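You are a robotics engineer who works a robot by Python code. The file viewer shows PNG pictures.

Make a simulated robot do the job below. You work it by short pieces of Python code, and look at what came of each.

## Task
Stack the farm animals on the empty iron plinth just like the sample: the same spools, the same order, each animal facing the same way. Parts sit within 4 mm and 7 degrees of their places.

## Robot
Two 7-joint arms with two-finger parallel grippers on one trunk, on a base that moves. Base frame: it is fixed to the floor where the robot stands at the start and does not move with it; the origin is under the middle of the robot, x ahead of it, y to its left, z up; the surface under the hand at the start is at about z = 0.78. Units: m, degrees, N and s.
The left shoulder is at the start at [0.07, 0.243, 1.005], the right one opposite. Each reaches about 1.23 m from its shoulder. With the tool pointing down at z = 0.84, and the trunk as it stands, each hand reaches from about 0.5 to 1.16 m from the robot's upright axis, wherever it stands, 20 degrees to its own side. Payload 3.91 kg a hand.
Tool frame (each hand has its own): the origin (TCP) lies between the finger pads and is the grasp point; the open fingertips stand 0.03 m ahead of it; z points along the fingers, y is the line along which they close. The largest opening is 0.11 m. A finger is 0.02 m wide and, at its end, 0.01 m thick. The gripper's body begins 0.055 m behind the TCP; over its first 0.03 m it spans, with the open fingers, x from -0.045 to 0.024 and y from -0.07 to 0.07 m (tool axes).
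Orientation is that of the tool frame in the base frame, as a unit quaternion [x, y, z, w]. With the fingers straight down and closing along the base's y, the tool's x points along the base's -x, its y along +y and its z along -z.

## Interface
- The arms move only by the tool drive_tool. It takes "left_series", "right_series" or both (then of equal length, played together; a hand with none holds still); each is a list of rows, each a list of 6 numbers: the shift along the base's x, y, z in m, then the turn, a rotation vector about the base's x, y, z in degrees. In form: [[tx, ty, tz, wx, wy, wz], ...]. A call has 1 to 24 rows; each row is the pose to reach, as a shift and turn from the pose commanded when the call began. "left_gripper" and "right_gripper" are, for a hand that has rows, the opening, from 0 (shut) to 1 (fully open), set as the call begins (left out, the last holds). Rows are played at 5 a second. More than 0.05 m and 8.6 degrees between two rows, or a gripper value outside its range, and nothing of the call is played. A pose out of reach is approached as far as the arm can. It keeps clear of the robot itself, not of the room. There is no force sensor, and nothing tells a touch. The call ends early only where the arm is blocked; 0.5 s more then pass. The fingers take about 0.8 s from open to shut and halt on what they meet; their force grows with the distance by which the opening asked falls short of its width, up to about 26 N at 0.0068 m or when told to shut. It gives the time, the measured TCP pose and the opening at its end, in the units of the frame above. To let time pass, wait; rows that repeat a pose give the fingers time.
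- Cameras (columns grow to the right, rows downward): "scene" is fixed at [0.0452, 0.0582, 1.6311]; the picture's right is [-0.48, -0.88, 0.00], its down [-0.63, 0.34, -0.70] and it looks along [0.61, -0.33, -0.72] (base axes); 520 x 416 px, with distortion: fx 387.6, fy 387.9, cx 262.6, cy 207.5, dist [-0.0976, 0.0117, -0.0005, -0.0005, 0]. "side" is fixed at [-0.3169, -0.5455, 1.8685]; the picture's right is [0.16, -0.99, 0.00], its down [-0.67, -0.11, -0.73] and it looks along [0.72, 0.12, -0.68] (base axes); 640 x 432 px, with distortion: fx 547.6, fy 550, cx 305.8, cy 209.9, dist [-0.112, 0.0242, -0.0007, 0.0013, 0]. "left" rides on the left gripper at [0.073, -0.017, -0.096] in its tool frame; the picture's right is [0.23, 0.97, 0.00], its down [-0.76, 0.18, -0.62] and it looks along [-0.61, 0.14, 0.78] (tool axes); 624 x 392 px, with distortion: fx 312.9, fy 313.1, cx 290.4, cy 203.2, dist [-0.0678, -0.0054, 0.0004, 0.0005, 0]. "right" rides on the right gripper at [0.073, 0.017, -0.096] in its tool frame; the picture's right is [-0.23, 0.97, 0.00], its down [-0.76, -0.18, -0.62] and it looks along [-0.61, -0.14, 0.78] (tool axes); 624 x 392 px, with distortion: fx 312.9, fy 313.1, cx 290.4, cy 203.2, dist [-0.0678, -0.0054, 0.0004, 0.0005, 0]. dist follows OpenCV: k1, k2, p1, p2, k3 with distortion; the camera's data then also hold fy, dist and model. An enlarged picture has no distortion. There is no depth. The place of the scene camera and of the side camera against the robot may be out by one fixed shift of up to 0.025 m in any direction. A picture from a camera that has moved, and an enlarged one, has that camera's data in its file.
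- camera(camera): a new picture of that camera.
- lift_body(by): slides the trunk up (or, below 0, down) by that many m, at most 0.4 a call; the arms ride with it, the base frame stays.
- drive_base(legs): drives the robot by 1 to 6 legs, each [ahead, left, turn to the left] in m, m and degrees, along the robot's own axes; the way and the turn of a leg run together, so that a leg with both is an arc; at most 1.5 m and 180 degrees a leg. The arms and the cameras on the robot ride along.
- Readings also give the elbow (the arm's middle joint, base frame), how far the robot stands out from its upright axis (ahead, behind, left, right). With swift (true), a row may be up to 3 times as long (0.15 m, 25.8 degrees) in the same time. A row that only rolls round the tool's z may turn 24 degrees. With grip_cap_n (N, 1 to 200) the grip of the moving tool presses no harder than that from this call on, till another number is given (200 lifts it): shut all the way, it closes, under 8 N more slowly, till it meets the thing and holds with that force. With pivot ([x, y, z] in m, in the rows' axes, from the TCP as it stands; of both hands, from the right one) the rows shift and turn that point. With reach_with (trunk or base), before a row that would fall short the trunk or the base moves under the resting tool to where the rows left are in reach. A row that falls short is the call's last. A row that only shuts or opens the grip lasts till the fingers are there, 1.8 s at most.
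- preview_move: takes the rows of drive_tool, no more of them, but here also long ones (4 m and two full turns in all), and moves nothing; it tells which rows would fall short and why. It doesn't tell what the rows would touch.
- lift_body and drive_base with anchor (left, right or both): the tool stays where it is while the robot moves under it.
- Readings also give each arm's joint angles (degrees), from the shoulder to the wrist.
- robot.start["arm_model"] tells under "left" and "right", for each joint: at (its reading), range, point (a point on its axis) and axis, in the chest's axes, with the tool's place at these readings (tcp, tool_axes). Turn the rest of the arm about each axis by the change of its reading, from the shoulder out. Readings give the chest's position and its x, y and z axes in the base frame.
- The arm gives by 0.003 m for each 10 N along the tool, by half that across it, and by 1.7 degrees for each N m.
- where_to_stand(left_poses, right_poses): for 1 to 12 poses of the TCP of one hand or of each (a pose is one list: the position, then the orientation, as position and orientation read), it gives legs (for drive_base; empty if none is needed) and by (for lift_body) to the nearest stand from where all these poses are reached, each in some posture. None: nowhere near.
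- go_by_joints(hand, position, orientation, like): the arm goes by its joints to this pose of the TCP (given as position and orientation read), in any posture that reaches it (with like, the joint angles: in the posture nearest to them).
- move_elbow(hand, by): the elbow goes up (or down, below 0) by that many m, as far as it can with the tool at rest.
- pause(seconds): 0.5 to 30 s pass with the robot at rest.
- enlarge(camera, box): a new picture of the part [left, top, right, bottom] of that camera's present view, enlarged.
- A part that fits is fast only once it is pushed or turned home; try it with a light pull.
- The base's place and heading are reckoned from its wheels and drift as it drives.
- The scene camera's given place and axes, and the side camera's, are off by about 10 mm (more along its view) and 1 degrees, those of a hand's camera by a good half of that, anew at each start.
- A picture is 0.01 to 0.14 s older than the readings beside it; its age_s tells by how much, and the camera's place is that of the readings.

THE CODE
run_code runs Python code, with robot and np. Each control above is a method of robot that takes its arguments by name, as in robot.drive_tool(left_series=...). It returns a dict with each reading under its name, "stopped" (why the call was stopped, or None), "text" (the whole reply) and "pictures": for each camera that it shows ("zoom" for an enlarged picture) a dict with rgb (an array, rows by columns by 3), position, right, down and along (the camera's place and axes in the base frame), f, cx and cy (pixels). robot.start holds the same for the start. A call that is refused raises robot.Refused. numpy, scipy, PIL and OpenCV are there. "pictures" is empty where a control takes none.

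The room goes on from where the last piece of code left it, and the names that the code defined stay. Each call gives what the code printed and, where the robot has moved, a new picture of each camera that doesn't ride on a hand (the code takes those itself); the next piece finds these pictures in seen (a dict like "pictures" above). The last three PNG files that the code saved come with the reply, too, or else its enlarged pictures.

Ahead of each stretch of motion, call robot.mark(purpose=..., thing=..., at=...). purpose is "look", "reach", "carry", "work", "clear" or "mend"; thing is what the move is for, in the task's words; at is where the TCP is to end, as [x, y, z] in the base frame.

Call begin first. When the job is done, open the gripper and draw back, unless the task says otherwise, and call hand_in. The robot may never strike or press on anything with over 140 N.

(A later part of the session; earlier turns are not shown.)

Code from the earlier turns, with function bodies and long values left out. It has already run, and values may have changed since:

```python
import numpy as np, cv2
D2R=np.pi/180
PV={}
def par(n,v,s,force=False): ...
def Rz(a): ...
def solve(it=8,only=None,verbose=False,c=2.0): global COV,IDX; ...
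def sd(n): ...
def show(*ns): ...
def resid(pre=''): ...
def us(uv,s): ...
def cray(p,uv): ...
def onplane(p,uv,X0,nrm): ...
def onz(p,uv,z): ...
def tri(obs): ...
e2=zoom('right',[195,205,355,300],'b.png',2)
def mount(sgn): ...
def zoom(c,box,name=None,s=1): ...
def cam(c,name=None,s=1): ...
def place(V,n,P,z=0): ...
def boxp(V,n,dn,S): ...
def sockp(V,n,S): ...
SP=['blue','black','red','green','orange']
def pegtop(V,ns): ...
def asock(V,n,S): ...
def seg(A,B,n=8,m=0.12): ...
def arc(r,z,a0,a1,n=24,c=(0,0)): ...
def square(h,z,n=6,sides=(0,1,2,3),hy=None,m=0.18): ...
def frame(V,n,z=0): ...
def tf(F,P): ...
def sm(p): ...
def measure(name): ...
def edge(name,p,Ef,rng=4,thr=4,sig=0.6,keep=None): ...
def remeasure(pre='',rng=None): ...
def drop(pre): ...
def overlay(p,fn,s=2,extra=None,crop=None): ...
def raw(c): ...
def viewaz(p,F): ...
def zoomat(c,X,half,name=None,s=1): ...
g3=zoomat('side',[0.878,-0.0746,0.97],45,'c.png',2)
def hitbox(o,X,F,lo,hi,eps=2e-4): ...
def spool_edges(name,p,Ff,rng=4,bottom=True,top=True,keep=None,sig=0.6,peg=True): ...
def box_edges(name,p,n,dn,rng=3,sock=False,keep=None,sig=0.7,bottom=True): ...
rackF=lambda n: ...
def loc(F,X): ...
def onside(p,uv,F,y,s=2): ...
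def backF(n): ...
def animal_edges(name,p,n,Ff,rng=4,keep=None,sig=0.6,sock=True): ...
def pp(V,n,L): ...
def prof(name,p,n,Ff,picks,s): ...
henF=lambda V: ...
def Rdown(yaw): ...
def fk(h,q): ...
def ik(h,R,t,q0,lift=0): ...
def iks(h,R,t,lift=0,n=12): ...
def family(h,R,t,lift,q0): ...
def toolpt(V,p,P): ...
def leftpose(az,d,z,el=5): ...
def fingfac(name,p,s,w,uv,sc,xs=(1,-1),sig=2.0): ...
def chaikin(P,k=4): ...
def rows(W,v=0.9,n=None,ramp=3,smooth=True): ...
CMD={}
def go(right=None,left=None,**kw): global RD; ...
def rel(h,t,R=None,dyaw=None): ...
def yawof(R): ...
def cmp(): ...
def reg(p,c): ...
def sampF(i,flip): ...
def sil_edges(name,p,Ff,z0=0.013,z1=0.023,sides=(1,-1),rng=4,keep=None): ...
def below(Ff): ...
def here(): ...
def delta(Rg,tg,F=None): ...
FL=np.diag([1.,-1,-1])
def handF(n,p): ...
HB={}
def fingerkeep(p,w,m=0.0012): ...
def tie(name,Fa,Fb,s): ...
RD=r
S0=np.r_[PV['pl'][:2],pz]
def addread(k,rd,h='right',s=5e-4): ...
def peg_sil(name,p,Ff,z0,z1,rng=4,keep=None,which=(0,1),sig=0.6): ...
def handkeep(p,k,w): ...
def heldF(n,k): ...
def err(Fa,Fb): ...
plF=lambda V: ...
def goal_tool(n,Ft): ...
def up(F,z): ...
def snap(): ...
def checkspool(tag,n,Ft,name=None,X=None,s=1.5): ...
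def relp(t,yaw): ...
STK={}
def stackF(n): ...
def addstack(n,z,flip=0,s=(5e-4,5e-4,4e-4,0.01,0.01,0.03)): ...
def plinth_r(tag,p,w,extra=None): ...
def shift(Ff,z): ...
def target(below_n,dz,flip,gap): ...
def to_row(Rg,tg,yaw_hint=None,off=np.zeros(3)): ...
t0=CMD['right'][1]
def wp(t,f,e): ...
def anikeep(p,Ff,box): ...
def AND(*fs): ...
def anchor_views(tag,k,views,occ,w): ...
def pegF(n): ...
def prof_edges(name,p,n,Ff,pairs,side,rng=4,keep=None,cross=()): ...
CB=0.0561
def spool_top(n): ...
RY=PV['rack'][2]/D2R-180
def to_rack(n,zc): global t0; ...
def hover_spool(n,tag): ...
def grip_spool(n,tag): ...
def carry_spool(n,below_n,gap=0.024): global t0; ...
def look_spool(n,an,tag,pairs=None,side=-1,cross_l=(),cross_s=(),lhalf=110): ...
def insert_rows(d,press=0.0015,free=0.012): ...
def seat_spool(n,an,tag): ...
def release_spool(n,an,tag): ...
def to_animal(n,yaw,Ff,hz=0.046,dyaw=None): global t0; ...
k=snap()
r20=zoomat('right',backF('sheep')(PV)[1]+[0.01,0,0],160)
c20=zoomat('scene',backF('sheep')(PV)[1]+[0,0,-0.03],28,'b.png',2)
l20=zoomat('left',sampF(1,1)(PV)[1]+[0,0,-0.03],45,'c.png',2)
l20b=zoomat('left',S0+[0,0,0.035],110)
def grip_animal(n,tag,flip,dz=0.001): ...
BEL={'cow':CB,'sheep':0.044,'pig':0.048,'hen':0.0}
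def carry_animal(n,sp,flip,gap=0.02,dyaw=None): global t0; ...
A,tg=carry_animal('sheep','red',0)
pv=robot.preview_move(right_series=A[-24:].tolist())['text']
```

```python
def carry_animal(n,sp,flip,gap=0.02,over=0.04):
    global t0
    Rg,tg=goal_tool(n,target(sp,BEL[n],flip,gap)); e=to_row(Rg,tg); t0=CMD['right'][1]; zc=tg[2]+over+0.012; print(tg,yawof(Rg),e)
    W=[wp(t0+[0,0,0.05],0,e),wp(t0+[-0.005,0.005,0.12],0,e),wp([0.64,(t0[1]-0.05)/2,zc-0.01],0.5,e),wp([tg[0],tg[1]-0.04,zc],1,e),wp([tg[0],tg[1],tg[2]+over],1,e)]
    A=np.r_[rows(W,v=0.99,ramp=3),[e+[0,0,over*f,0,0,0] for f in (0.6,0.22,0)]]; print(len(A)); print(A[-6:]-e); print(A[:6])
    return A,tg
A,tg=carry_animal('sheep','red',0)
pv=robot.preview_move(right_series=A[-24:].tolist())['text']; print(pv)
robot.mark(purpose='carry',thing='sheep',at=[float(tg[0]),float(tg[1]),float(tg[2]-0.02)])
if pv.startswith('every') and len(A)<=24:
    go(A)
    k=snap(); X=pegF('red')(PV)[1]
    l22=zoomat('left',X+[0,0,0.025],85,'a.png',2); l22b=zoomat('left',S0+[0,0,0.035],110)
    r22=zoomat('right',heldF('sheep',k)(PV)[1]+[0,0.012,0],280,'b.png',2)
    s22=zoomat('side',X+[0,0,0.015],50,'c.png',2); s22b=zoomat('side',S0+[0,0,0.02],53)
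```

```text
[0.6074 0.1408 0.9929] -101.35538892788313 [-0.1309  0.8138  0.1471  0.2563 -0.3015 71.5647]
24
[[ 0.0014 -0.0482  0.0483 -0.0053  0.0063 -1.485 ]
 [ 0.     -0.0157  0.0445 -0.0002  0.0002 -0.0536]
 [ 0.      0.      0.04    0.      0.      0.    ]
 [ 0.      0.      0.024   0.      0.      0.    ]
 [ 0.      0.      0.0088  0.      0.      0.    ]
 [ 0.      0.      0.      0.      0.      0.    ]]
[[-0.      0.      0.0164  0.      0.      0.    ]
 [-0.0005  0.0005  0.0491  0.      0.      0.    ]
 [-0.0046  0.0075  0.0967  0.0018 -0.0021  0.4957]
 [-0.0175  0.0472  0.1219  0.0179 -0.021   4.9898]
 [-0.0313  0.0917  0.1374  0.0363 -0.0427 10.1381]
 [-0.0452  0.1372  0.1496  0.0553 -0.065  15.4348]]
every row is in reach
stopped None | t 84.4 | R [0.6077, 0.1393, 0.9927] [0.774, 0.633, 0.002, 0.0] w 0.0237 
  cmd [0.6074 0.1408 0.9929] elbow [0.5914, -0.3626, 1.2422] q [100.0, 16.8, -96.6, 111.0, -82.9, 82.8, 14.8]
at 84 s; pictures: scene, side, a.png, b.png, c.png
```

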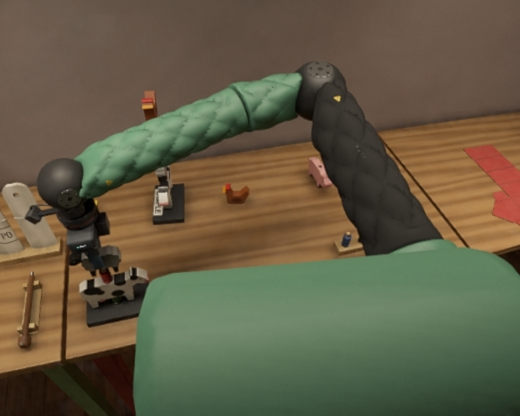

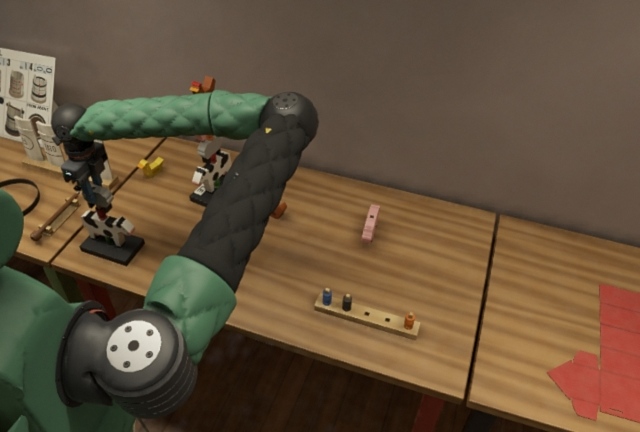

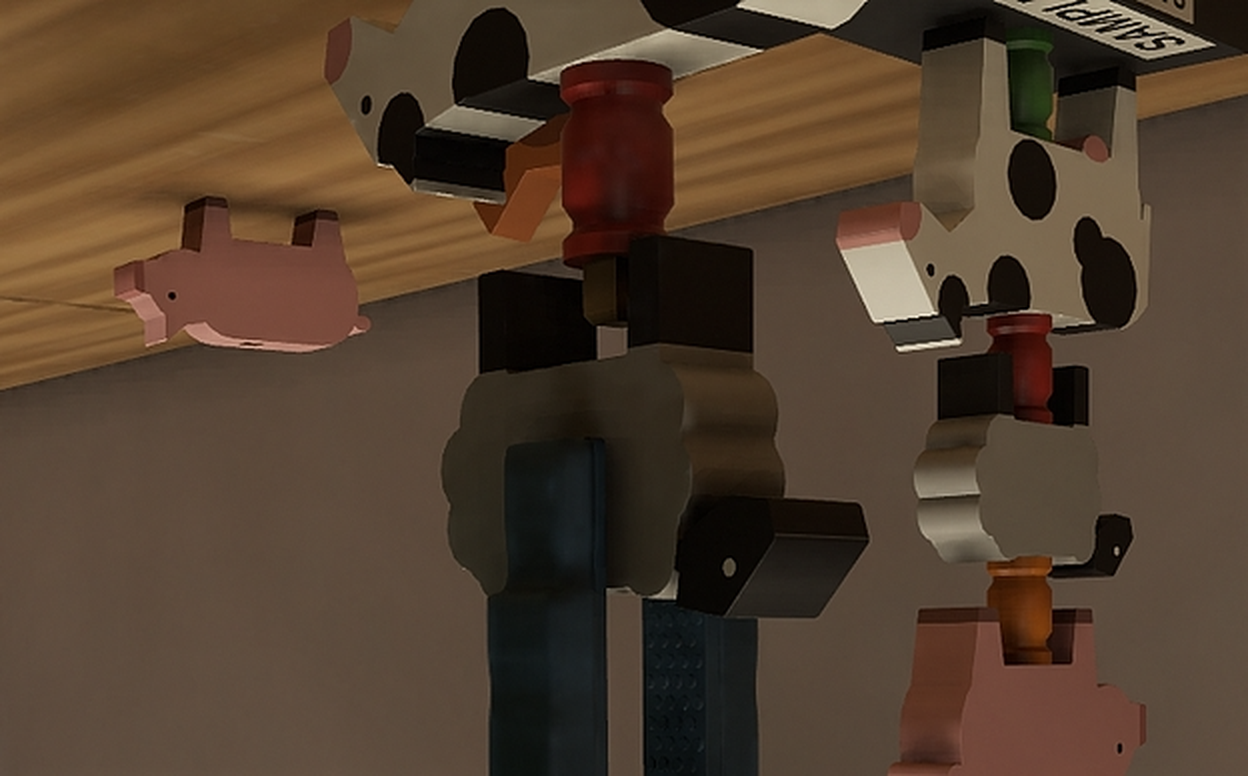

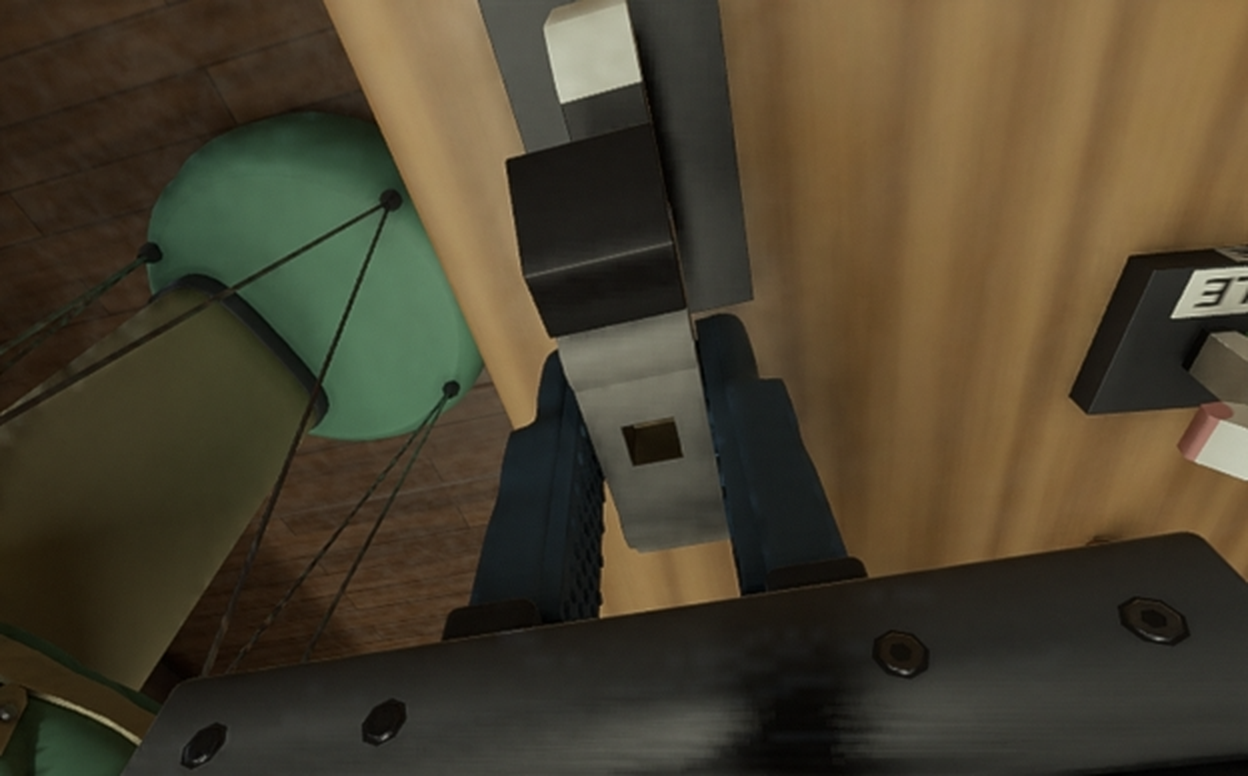

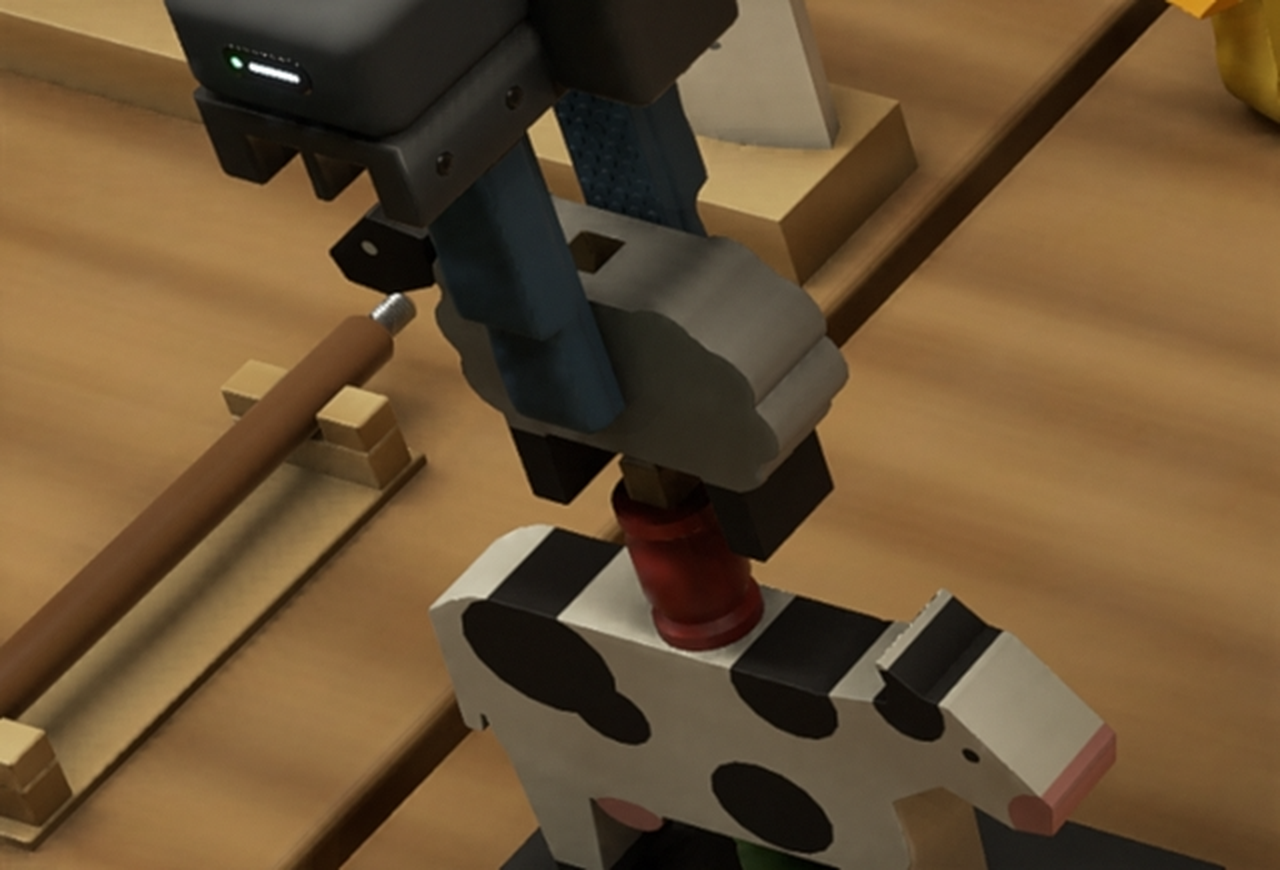

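```python
def occs(*held): return [(stackF(m),'sp' if m in SP else m) for m in STK]+list(held)
anchor_views('p22_',k,[('l',l22b),('r',r22),('s',s22b)],occs((heldF('sheep',k),'sheep')),0.0237)
animal_edges('p22_ar',r22,'sheep',heldF('sheep',k),rng=4,keep=fingerkeep(r22,0.023),sig=1); resid('p22_ar')
prof('p22_l',l22,'sheep',heldF('sheep',k),[('eye',1,(729,567)),('ffo',1,(657,235)),('ffo',-1,(753,249)),('ffi',1,(630,239)),('fro',1,(478,275)),('nu',1,(775,534)),('nu',-1,(868,540)),('ht',1,(725,616)),('ht',-1,(819,617))],2)
prof('p22_s',s22,'sheep',heldF('sheep',k),[('eye',1,(370,248)),('ffo',1,(533,494)),('ffi',1,(567,504)),('fro',1,(765,561)),('fro',-1,(833,487)),('fri',1,(731,551)),('nt',1,(757,404)),('nt',-1,(827,334)),('nu',1,(330,252))],2)
prof('p22_r',r22,'sheep',heldF('sheep',k),[('nu',1,(506,160)),('nu',-1,(653,123)),('ht',1,(525,277)),('ht',-1,(673,242)),('hr',1,(550,338)),('hr',-1,(686,308))],2)
animal_edges('p22_as',s22,'sheep',heldF('sheep',k),rng=4,keep=handkeep(s22,k,0.0237))
spool_edges('p22_spl',l22,stackF('red'),top=False); spool_edges('p22_sps',s22,stackF('red'),top=False)
peg_sil('p22_pg',l22,stackF('red'),0.038,0.045,which=(0,1),keep=anikeep(l22,heldF('sheep',k),([.015,-.013,-.066],[.026,.013,-.04])))
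solve(); remeasure('p22_',3); solve(); resid('p22_'); show('h_sheep','s_red')
def belly_err(n,sp,flip,k):
    P=pegF(sp)(PV); e=err(shift(heldF(n,k),-BEL[n])(PV),(P[0]@Rz(np.pi*flip),P[1])); print('belly - spool top',e); return e
belly_err('sheep','red',0,k)
overlay(l22,'a.png',1.5,extra=tf(heldF('sheep',k)(PV),square(0.0053,-0.044)[:,0]))
```

```text
p22_ar 32 med 0.22 max 1.8
p22_pll 45 med 0.11 max 0.2
p22_plr 16 med 0.08 max 0.7
p22_pls 48 med 0.12 max 0.8
p22_ar 32 med 0.23 max 1.8
p22_l 18 med 0.38 max 1.0
p22_s 18 med 0.33 max 1.5
p22_r 12 med 0.52 max 1.5
p22_as 14 med 0.07 max 0.1
p22_spl 16 med 0.14 max 0.4
p22_sps 16 med 0.13 max 0.5
p22_pg 8 med 0.47 max 0.9
h_sheep [ 0.13 -0.09  1.86  0.    0.6  -2.33] +- [0.25 0.12 0.64 2.73 2.8  2.6 ]
s_red [-0.42  0.51  0.37 -1.76  1.01  0.44] +- [ 0.09  0.09  0.09  1.75  1.84 12.67]
belly - spool top (array([ 1.0418, -0.5298, 19.6212]), array([ 0.2999, -0.1672, -0.1009]))
at 84 s; pictures: a.png
```

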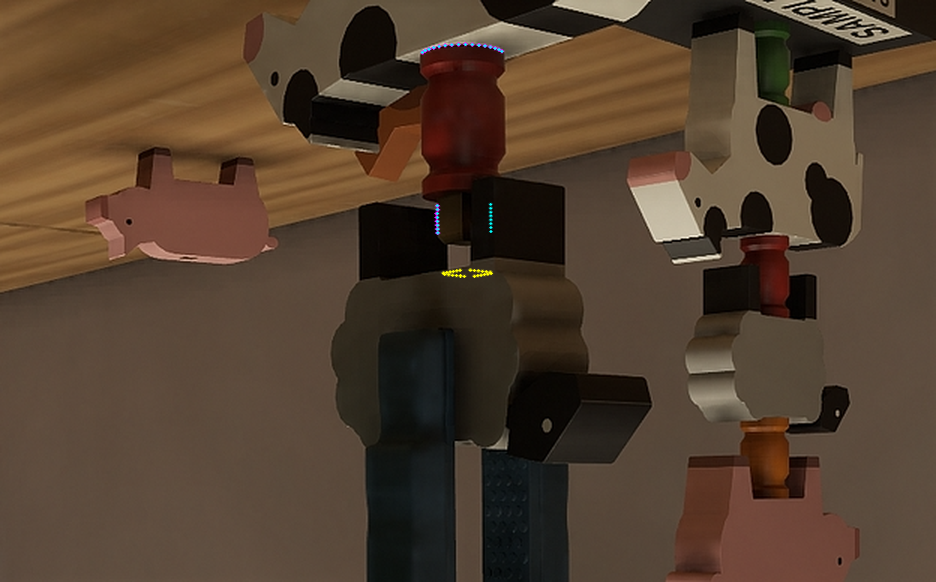

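```python
def seat_animal(n,sp,flip):
    Rg,tg=goal_tool(n,target(sp,BEL[n],flip,0)); d=delta(Rg,tg); print(d)
    robot.mark(purpose='work',thing=n,at=[*map(float,tg)])
    go(insert_rows(d,press=0.0012))
seat_animal('sheep','red',0)
k=snap(); X=pegF('red')(PV)[1]
l23=zoomat('left',X+[0,0,0.015],85); l23b=zoomat('left',S0+[0,0,0.035],110); s23=zoomat('side',X+[0,0,0.01],50); s23b=zoomat('side',S0+[0,0,0.02],53)
anchor_views('p23_',k,[('l',l23b),('s',s23b)],occs((heldF('sheep',k),'sheep')),0.0237)
def sheep_edges(tag,l,s,Ff,k,w,rng=6):
    prof_edges(tag+'cl',l,'sheep',Ff,[('nu','ht')],-1,rng,cross=['ffo','ht','nu'])
    prof_edges(tag+'cs',s,'sheep',Ff,[('ffo','ffi')],1,rng,cross=['fro','nt'])
    animal_edges(tag+'as',s,'sheep',Ff,rng=4,keep=handkeep(s,k,w))
sheep_edges('p23_',l23,s23,heldF('sheep',k),k,0.0237)
solve(); remeasure('p23_',3); solve(); resid('p23_'); belly_err('sheep','red',0,k)
overlay(l23,'a.png',1.5); overlay(s23,'b.png',1.5)
```

```text
[-0.0008  0.0007 -0.0196 -0.2229  0.2547  0.076 ]
stopped None | t 86.1 | R [0.6068, 0.1409, 0.9728] [0.774, 0.633, 0.002, 0.0] w 0.0237 
  cmd [0.6066 0.1415 0.9721] elbow [0.5932, -0.3615, 1.23] q [98.8, 16.5, -97.5, 111.1, -84.4, 82.0, 15.1]
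p23_pll 44 med 0.04 max 0.2
p23_pls 48 med 0.12 max 0.7
p23_cl 32 med 0.26 max 1.0
p23_cs 21 med 0.15 max 0.4
p23_as 14 med 0.23 max 0.5
belly - spool top (array([ 0.1889,  0.4383, -0.5947]), array([ 0.2485, -0.1459, -0.0595]))
at 86 s; pictures: scene, side, a.png, b.png
```

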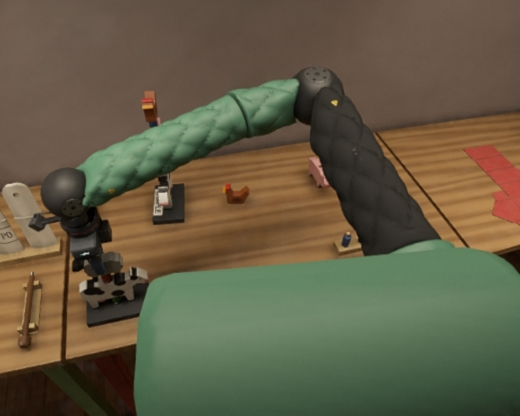

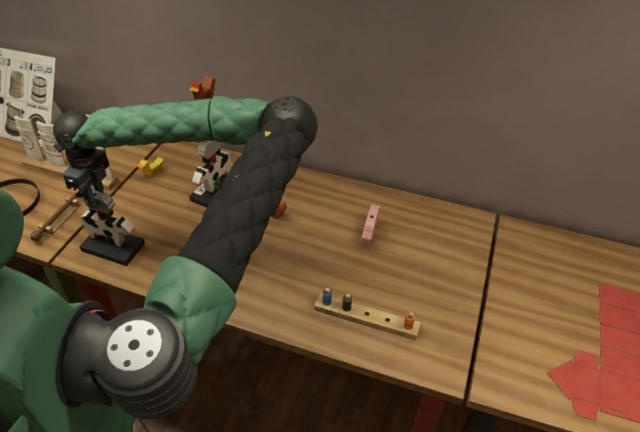

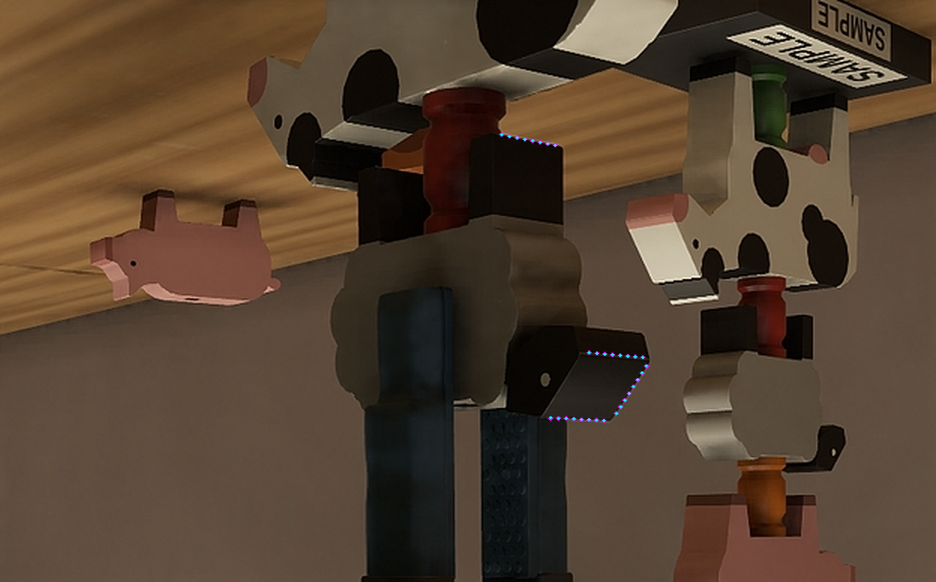

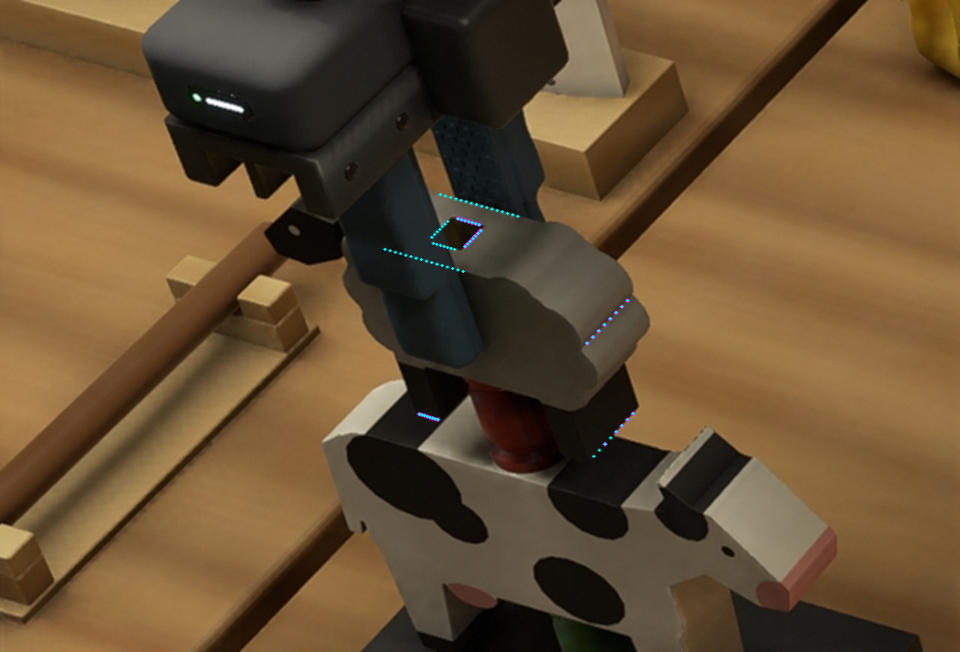

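```python
def release_animal(n,sp,flip,tag,edges):
    robot.mark(purpose='clear',thing=n,at=[*map(float,CMD['right'][1]+[0,0,0.06])])
    go([[0]*6],right_gripper=0.42)
    k=snap(); addstack(n,STK[sp][0]+0.0359+BEL[n],flip,s=(1.5e-3,1.5e-3,7e-4,0.008,0.008,0.03)); X=stackF(n)(PV)[1]
    l=zoomat('left',X+[0,0,-0.03],85); l0=zoomat('left',S0+[0,0,0.035],110); s=zoomat('side',X+[0,0,-0.035],50); s0=zoomat('side',S0+[0,0,0.02],53); r=zoomat('right',X+[0,0.012,0],200); r0=zoomat('right',X,290)
    anchor_views(tag,k,[('l',l0),('s',s0),('r',r0)],occs(),0.046)
    edges(tag,l,s,stackF(n),k,0.046)
    animal_edges(tag+'ar',r,n,stackF(n),rng=10,keep=fingerkeep(r,0.046),sig=1)
    solve(); remeasure(tag,5); solve(); remeasure(tag,3); solve(); resid(tag); show('s_'+n)
    overlay(r,'c.png',1.2)
release_animal('sheep','red',0,'p24_',sheep_edges)
def to_rack(n):
    global t0
    t0=CMD['right'][1]; tp=spool_top(n); e=to_row(Rdown(RY),tp+[0,0,0.055])
    return rows([wp(t0+[0,0,0.04],0,e),wp(t0+[0,0,0.065],0,e),wp([t0[0]-0.015,t0[1]-0.12,t0[2]+0.065],0.2,e),wp([0.54,-0.28,0.97],0.6,e),wp([tp[0]+0.008,tp[1]+0.05,0.94],1,e),e],v=0.97),e
A,e=to_rack('orange'); print(len(A))
back=[list(e+[0,0,-0.055,0,0,0]),list(e+[0,0,0.04,0,0,0]),list(wp([0.56,-0.2,1.05],0.5,e)),[0,0,0.1,0,0,0]]
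pv=robot.preview_move(right_series=A[1::2].tolist()+[list(e)]+back)['text']; print(pv)
robot.mark(purpose='reach',thing='orange spool',at=[*map(float,PV['orange'][:2]),0.836])
if pv.startswith('every') and len(A)<=24:
    go(A); m=hover_spool('orange','p25_')
```

```text
stopped None | t 86.6 | R [0.6075, 0.1413, 0.9715] [0.774, 0.633, 0.001, 0.0] w 0.0458 
  cmd [0.6066 0.1415 0.9721] elbow [0.5921, -0.3588, 1.2313] q [98.8, 16.4, -97.6, 111.0, -84.4, 82.0, 15.1]
p24_pll 45 med 0.03 max 0.1
p24_pls 48 med 0.11 max 0.7
p24_plr 14 med 0.14 max 0.5
p24_cl 32 med 0.30 max 1.0
p24_cs 23 med 0.16 max 0.5
p24_as 38 med 0.21 max 0.5
p24_ar 60 med 0.16 max 0.9
s_sheep [ 0.07  0.37 -0.34 -0.71  1.24  8.1 ] +- [0.14 0.13 0.15 2.77 2.99 4.47]
21
every row is in reach
stopped None | t 91.8 | R [0.4652, -0.6531, 0.8915] [0.774, 0.633, 0.001, -0.001] w 0.0458 
  cmd [ 0.4656 -0.6535  0.8902] elbow [-0.0165, -0.7799, 1.1322] q [99.0, 103.6, -106.1, 121.6, -95.7, 84.5, -60.0]
p25_sp 67 med 0.15 max 1.8
orange moved [-0.7251  0.3336 -1.4677] in tool [[-0.3505 -0.7334 55.7517]]
at 92 s; pictures: scene, side, c.png, a.png
```

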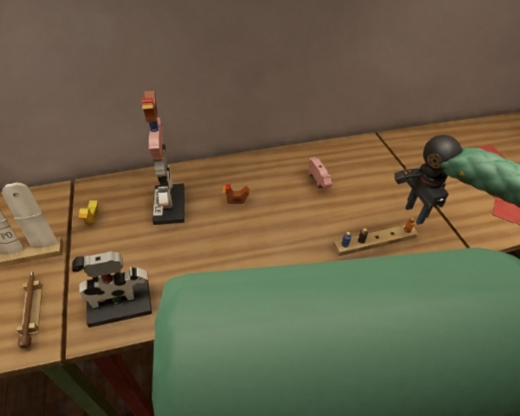

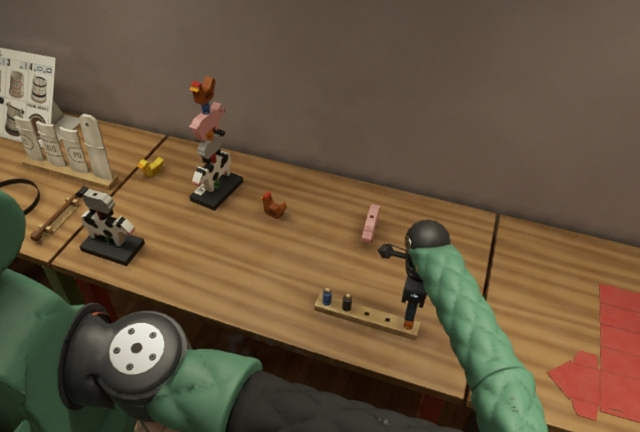

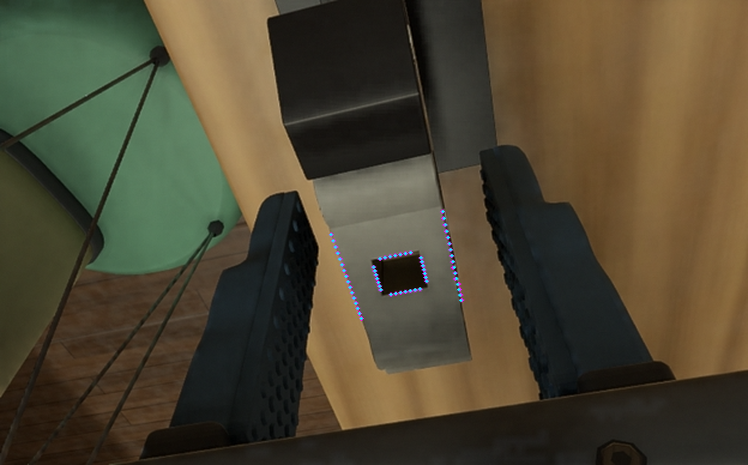

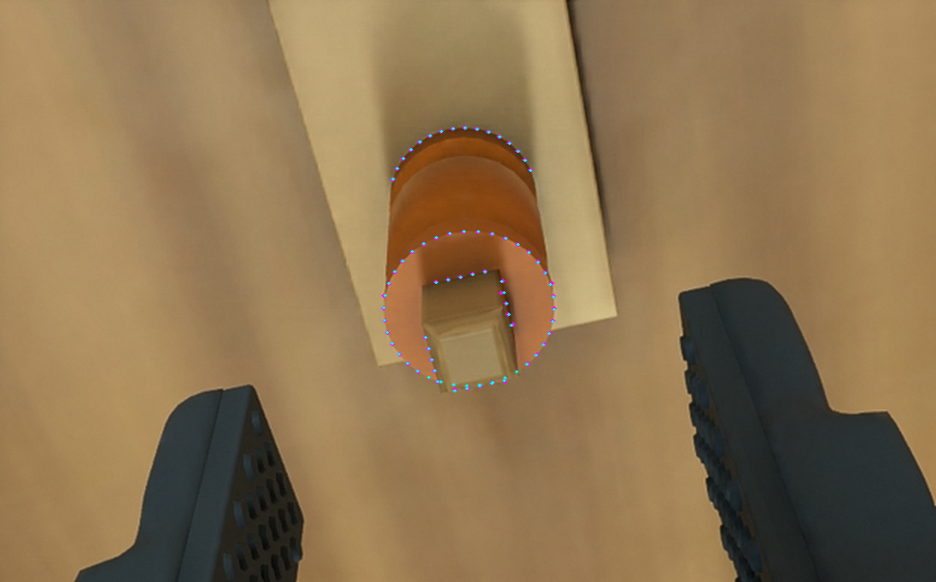

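```python
grip_spool('orange','p26_')
def carry_spool(n,below_n,gap=0.024):
    global t0
    Rg,tg=goal_tool(n,target(below_n,0,0,gap)); e=to_row(Rg,tg); t0=CMD['right'][1]; zc=tg[2]+0.035
    s=np.array([0,0,0.013,0,0,0])
    W=[wp(t0+[0,0,0.03],0,e),wp(t0+[0.003,0.02,0.075],0,e),wp([0.555,-0.22,(zc+0.93)/2+0.02],0.6,e),wp([tg[0]-0.006,tg[1]-0.06,zc],1,e),wp([tg[0],tg[1],tg[2]+0.02],1,e)]
    B=rows([w-s for w in W],v=0.99,ramp=2.5)+s
    A=np.r_[[[0,0,0.004,0,0,0],s],B,[e+[0,0,0.007,0,0,0],e]]; print(len(A)); print(A[-6:,:3]-e[:3])
    robot.mark(purpose='carry',thing=n+' spool',at=[float(tg[0]),float(tg[1]),float(tg[2]-gap)])
    pv=robot.preview_move(right_series=A[-24:].tolist())['text']; print(pv)
    if not pv.startswith('every'): return False
    if len(A)>24: go(A[:2]); go(A[2:]-s)
    else: go(A)
    return True
if abs(RD['right_grip_width']-0.021)<0.002 and carry_spool('orange','sheep'):
    V27=look_spool('orange','sheep','p27_')
```

```text
[-0.0006  0.0001 -0.0548 -0.3177  0.1745 -0.0311]
stopped None | t 93.1 | R [0.4655, -0.6517, 0.8347] [0.774, 0.633, -0.003, 0.001] w 0.0458 
  cmd [ 0.465  -0.6534  0.8355] elbow [-0.0092, -0.7772, 1.1317] q [98.2, 102.4, -112.3, 120.5, -99.2, 78.7, -59.2]
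stopped None | t 93.8 | R [0.465, -0.6521, 0.835] [0.774, 0.633, -0.003, 0.0] w 0.0211 
  cmd [ 0.465  -0.6534  0.8355] elbow [-0.0092, -0.7772, 1.1317] q [98.1, 102.4, -112.2, 120.4, -99.1, 78.8, -59.3]
p26_h 47 med 0.23 max 1.7
h_orange [-0.1   0.04 35.64 -0.91 -2.1   3.52] +- [ 0.22  0.13  0.63  2.27  2.4  11.68]
(array([0.1733, 0.2934, 0.0588]), array([-0.0432,  0.0374,  0.3216]))
24
[[-0.0127 -0.1014  0.0261]
 [-0.0062 -0.0551  0.0289]
 [-0.0018 -0.0181  0.0245]
 [ 0.      0.      0.02  ]
 [ 0.      0.      0.007 ]
 [ 0.      0.      0.    ]]
every row is in reach
stopped None | t 99.7 | R [0.6083, 0.1414, 1.0308] [0.777, 0.63, -0.003, 0.0] w 0.0211 
  cmd [0.6076 0.1414 1.0301] elbow [0.5838, -0.3642, 1.2678] q [103.0, 16.6, -95.5, 110.2, -79.0, 84.1, 14.4]
p27_pll 45 med 0.10 max 0.3
p27_pls 48 med 0.09 max 0.7
p27_plr 21 med 0.11 max 0.5
p27_ar 33 med 0.15 max 0.9
p27_as 54 med 0.19 max 0.8
p27_hr 29 med 0.41 max 1.1
p27_peg 16 med 0.16 max 0.4
p27_hl 16 med 0.14 max 0.4
s_sheep [-0.15  0.52 -0.15  0.05  0.74  3.5 ] +- [0.11 0.11 0.12 2.34 2.85 3.71]
h_orange [-0.19  0.01 35.86 -1.13 -3.3   2.44] +- [ 0.21  0.12  0.62  1.94  2.03 11.62]
spool - socket (array([ 0.8764, -0.1259, 23.0075]), array([ 0.0875,  0.0882, -0.556 ]))
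at 100 s; pictures: scene, side, a.png, b.png, c.png
```

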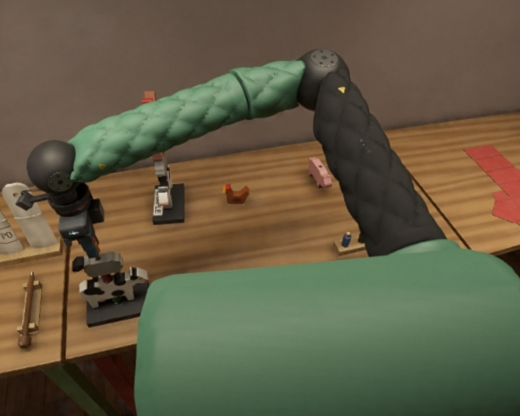

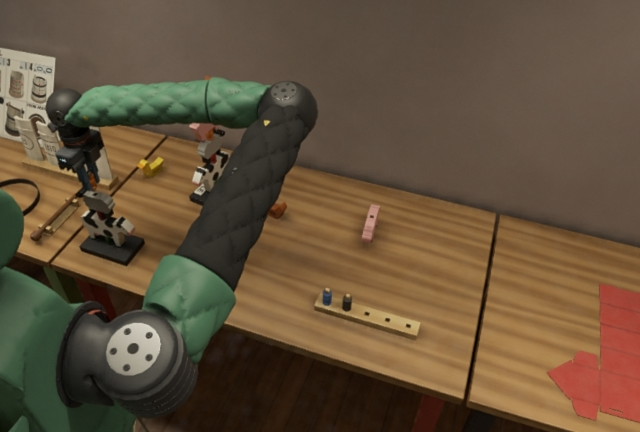

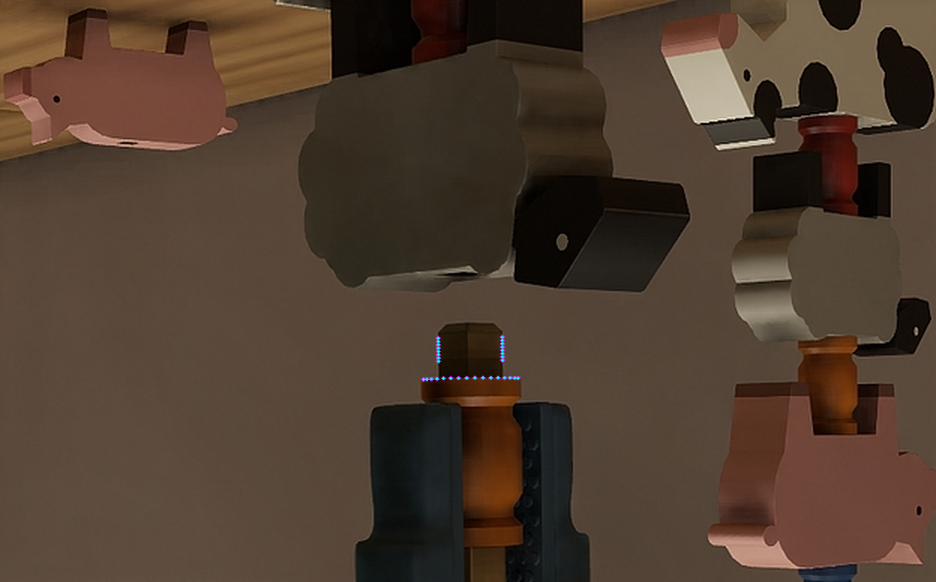

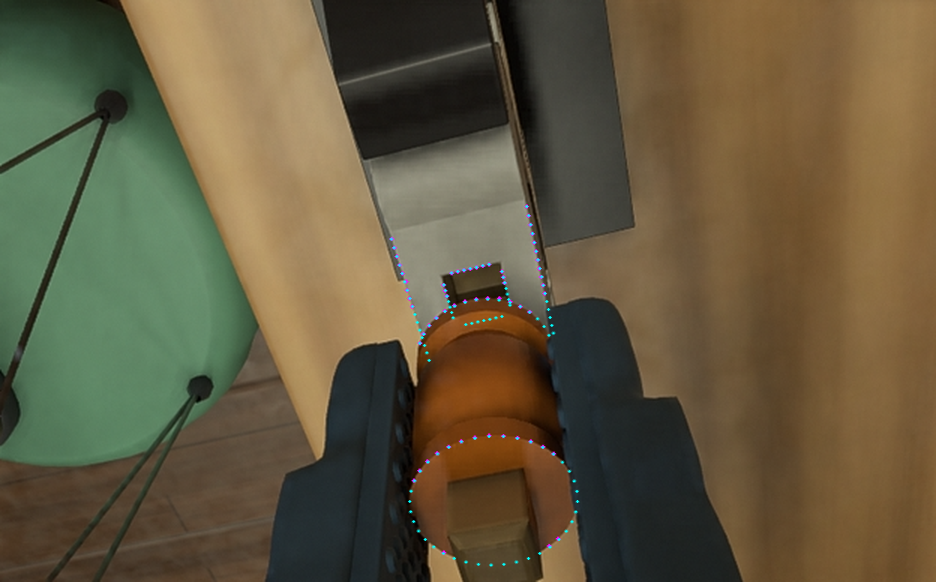

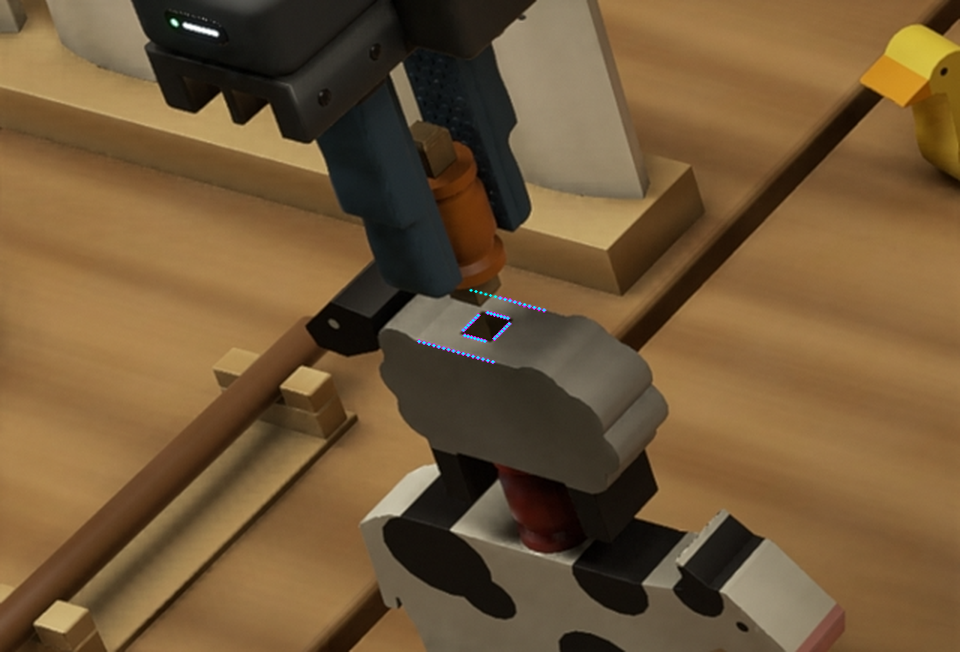

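```python
e=seat_spool('orange','sheep','p28_')
```

```text
[-0.0009  0.0002 -0.023  -0.047  -0.0997  0.3552]
stopped None | t 101.3 | R [0.6065, 0.1408, 1.0078] [0.774, 0.633, -0.003, -0.001] w 0.0211 
  cmd [0.6067 0.1416 1.0056] elbow [0.5898, -0.3625, 1.254] q [101.7, 16.6, -96.6, 110.7, -80.8, 83.0, 14.3]
p28_pll 44 med 0.12 max 0.3
p28_ar 8 med 0.91 max 2.3
p28_hl 31 med 0.37 max 4.3
spool - socket (array([-0.6191, -1.1957,  0.2908]), array([ 0.1271, -0.0909,  0.0517]))
at 101 s; pictures: scene, side, a.png, b.png
```

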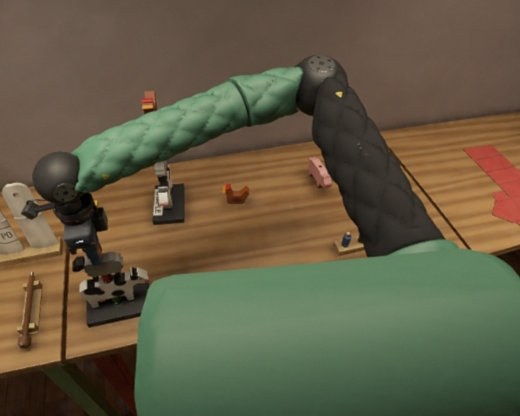

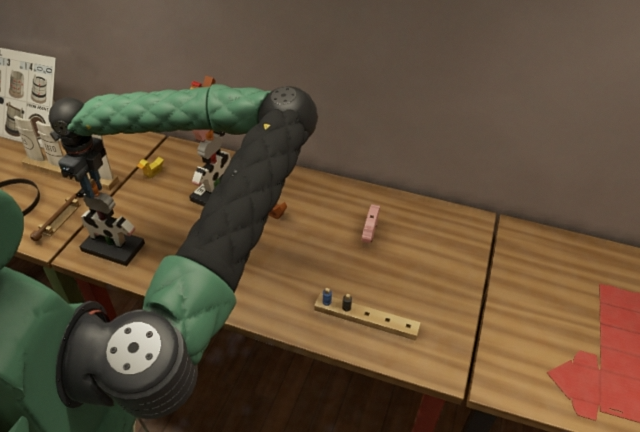

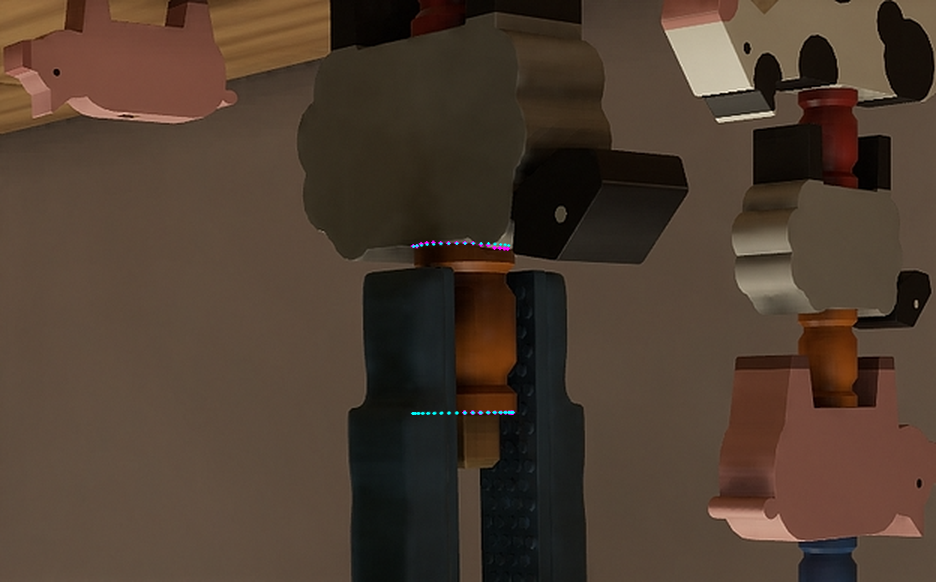

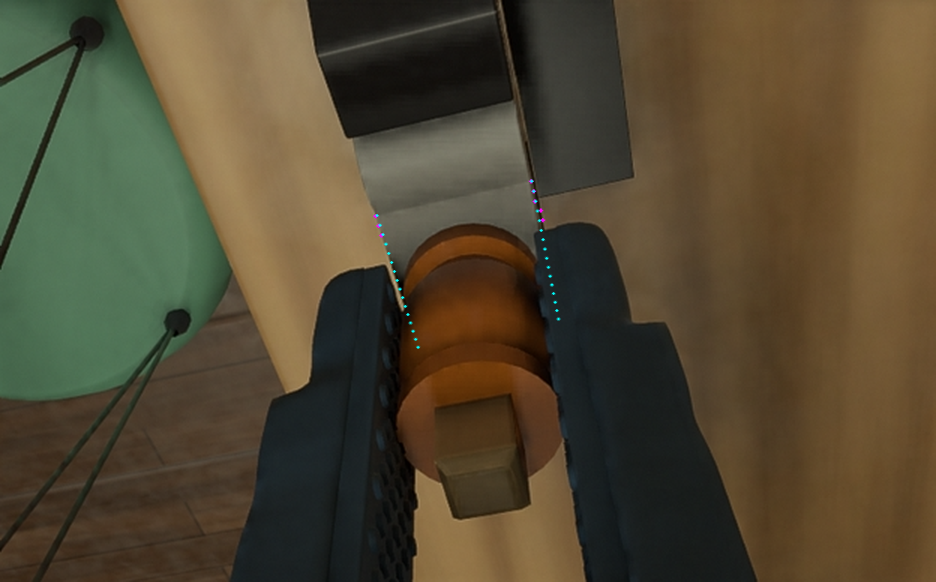

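```python
drop('p28_hl'); drop('p28_ar'); solve()
def release_spool(n,an,tag):
    robot.mark(purpose='clear',thing=n+' spool',at=[*map(float,CMD['right'][1]+[0,0,0.06])])
    go([[0]*6],right_gripper=0.42)
    k=snap(); addstack(n,STK[an][0],0,s=(1.5e-3,1.5e-3,6e-4,0.008,0.008,0.03)); X=stackF(n)(PV)[1]
    l=zoomat('left',X+[0,0,0.02],70); l0=zoomat('left',S0+[0,0,0.035],110); r=zoomat('right',X+[0,0,0.028],95); r0=zoomat('right',X,280); s=zoomat('side',X+[0,0,0.02],53); s0=zoomat('side',S0+[0,0,0.02],53)
    anchor_views(tag,k,[('l',l0),('r',r0),('s',s0)],occs(),0.046)
    spool_edges(tag+'r',r,stackF(n),rng=14,keep=fingerkeep(r,0.046),sig=1.0)
    peg_sil(tag+'lp',l,stackF(n),0.039,0.045,rng=6,keep=handkeep(l,k,0.046)); sil_edges(tag+'ls',l,stackF(n),0.015,0.021,rng=6,keep=handkeep(l,k,0.046))
    spool_edges(tag+'s',s,stackF(n),rng=4,keep=handkeep(s,k,0.046))
    solve(); remeasure(tag,5); solve(); remeasure(tag,3); solve(); resid(tag); show('s_'+n,'s_'+an)
    overlay(r,'b.png',1.2); overlay(l,'c.png',1.5)
release_spool('orange','sheep','p29_')
A,e=to_animal('pig',PV['pig'][2]/D2R-180,backF('pig')); print(len(A),e)
back=[list(e+[0,0,-0.045,0,0,0]),list(e+[0,0,0.06,0,0,0]),[0,0,0.13,0,0,0]]
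pv=robot.preview_move(right_series=A[1::2].tolist()+[list(e)]+back)['text']; print(pv)
robot.mark(purpose='reach',thing='pig',at=[*map(float,backF('pig')(PV)[1])])
if pv.startswith('every') and len(A)<=24:
    go(A); k=snap()
    r30=zoomat('right',backF('pig')(PV)[1]+[-0.012,0,0],180)
    animal_edges('p30_a',r30,'pig',backF('pig'),rng=10,keep=fingerkeep(r30,0.046),sig=1); solve(); remeasure('p30_',4); solve(); resid('p30_')
    print('pig in tool',loc(here(),backF('pig')(PV)[1])*1000,PV['pig'][2]/D2R,yawof(here()[0])); overlay(r30,'a.png',2)
```

```text
stopped None | t 102.1 | R [0.606, 0.1415, 1.0044] [0.774, 0.633, -0.004, 0.0] w 0.0457 
  cmd [0.6067 0.1416 1.0056] elbow [0.5858, -0.3612, 1.255] q [101.6, 16.5, -96.7, 110.7, -80.8, 83.0, 14.4]
p29_pll 45 med 0.04 max 0.4
p29_plr 22 med 0.18 max 0.4
p29_pls 48 med 0.09 max 0.6
p29_r 62 med 0.32 max 1.6
p29_lp 16 med 0.49 max 0.9
p29_ls 8 med 1.49 max 1.9
p29_s 45 med 0.13 max 2.7
s_orange [-0.19  0.6   0.26 -1.25 -1.29  2.26] +- [ 0.14  0.14  0.16  1.78  1.88 14.14]
s_sheep [-0.14  0.53 -0.16  0.01  0.79  3.42] +- [0.11 0.11 0.12 2.34 2.85 3.7 ]
20 [ 0.1622 -0.6844 -0.1135  0.0975  0.1455 93.8166]
every row is in reach
stopped None | t 107.1 | R [0.769, -0.542, 0.8923] [0.067, 0.998, 0.0, 0.0] w 0.0457 
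  cmd [ 0.7689 -0.5429  0.8922] elbow [0.3046, -0.7306, 1.152] q [91.8, 68.2, -99.4, 94.9, -90.1, 82.0, -145.6]
p30_a 59 med 0.27 max 1.5
pig in tool [[ 0.0505 -0.4545 45.691 ]] 172.45121738161595 -7.7863759050335375
at 107 s; pictures: scene, side, b.png, c.png, a.png
```

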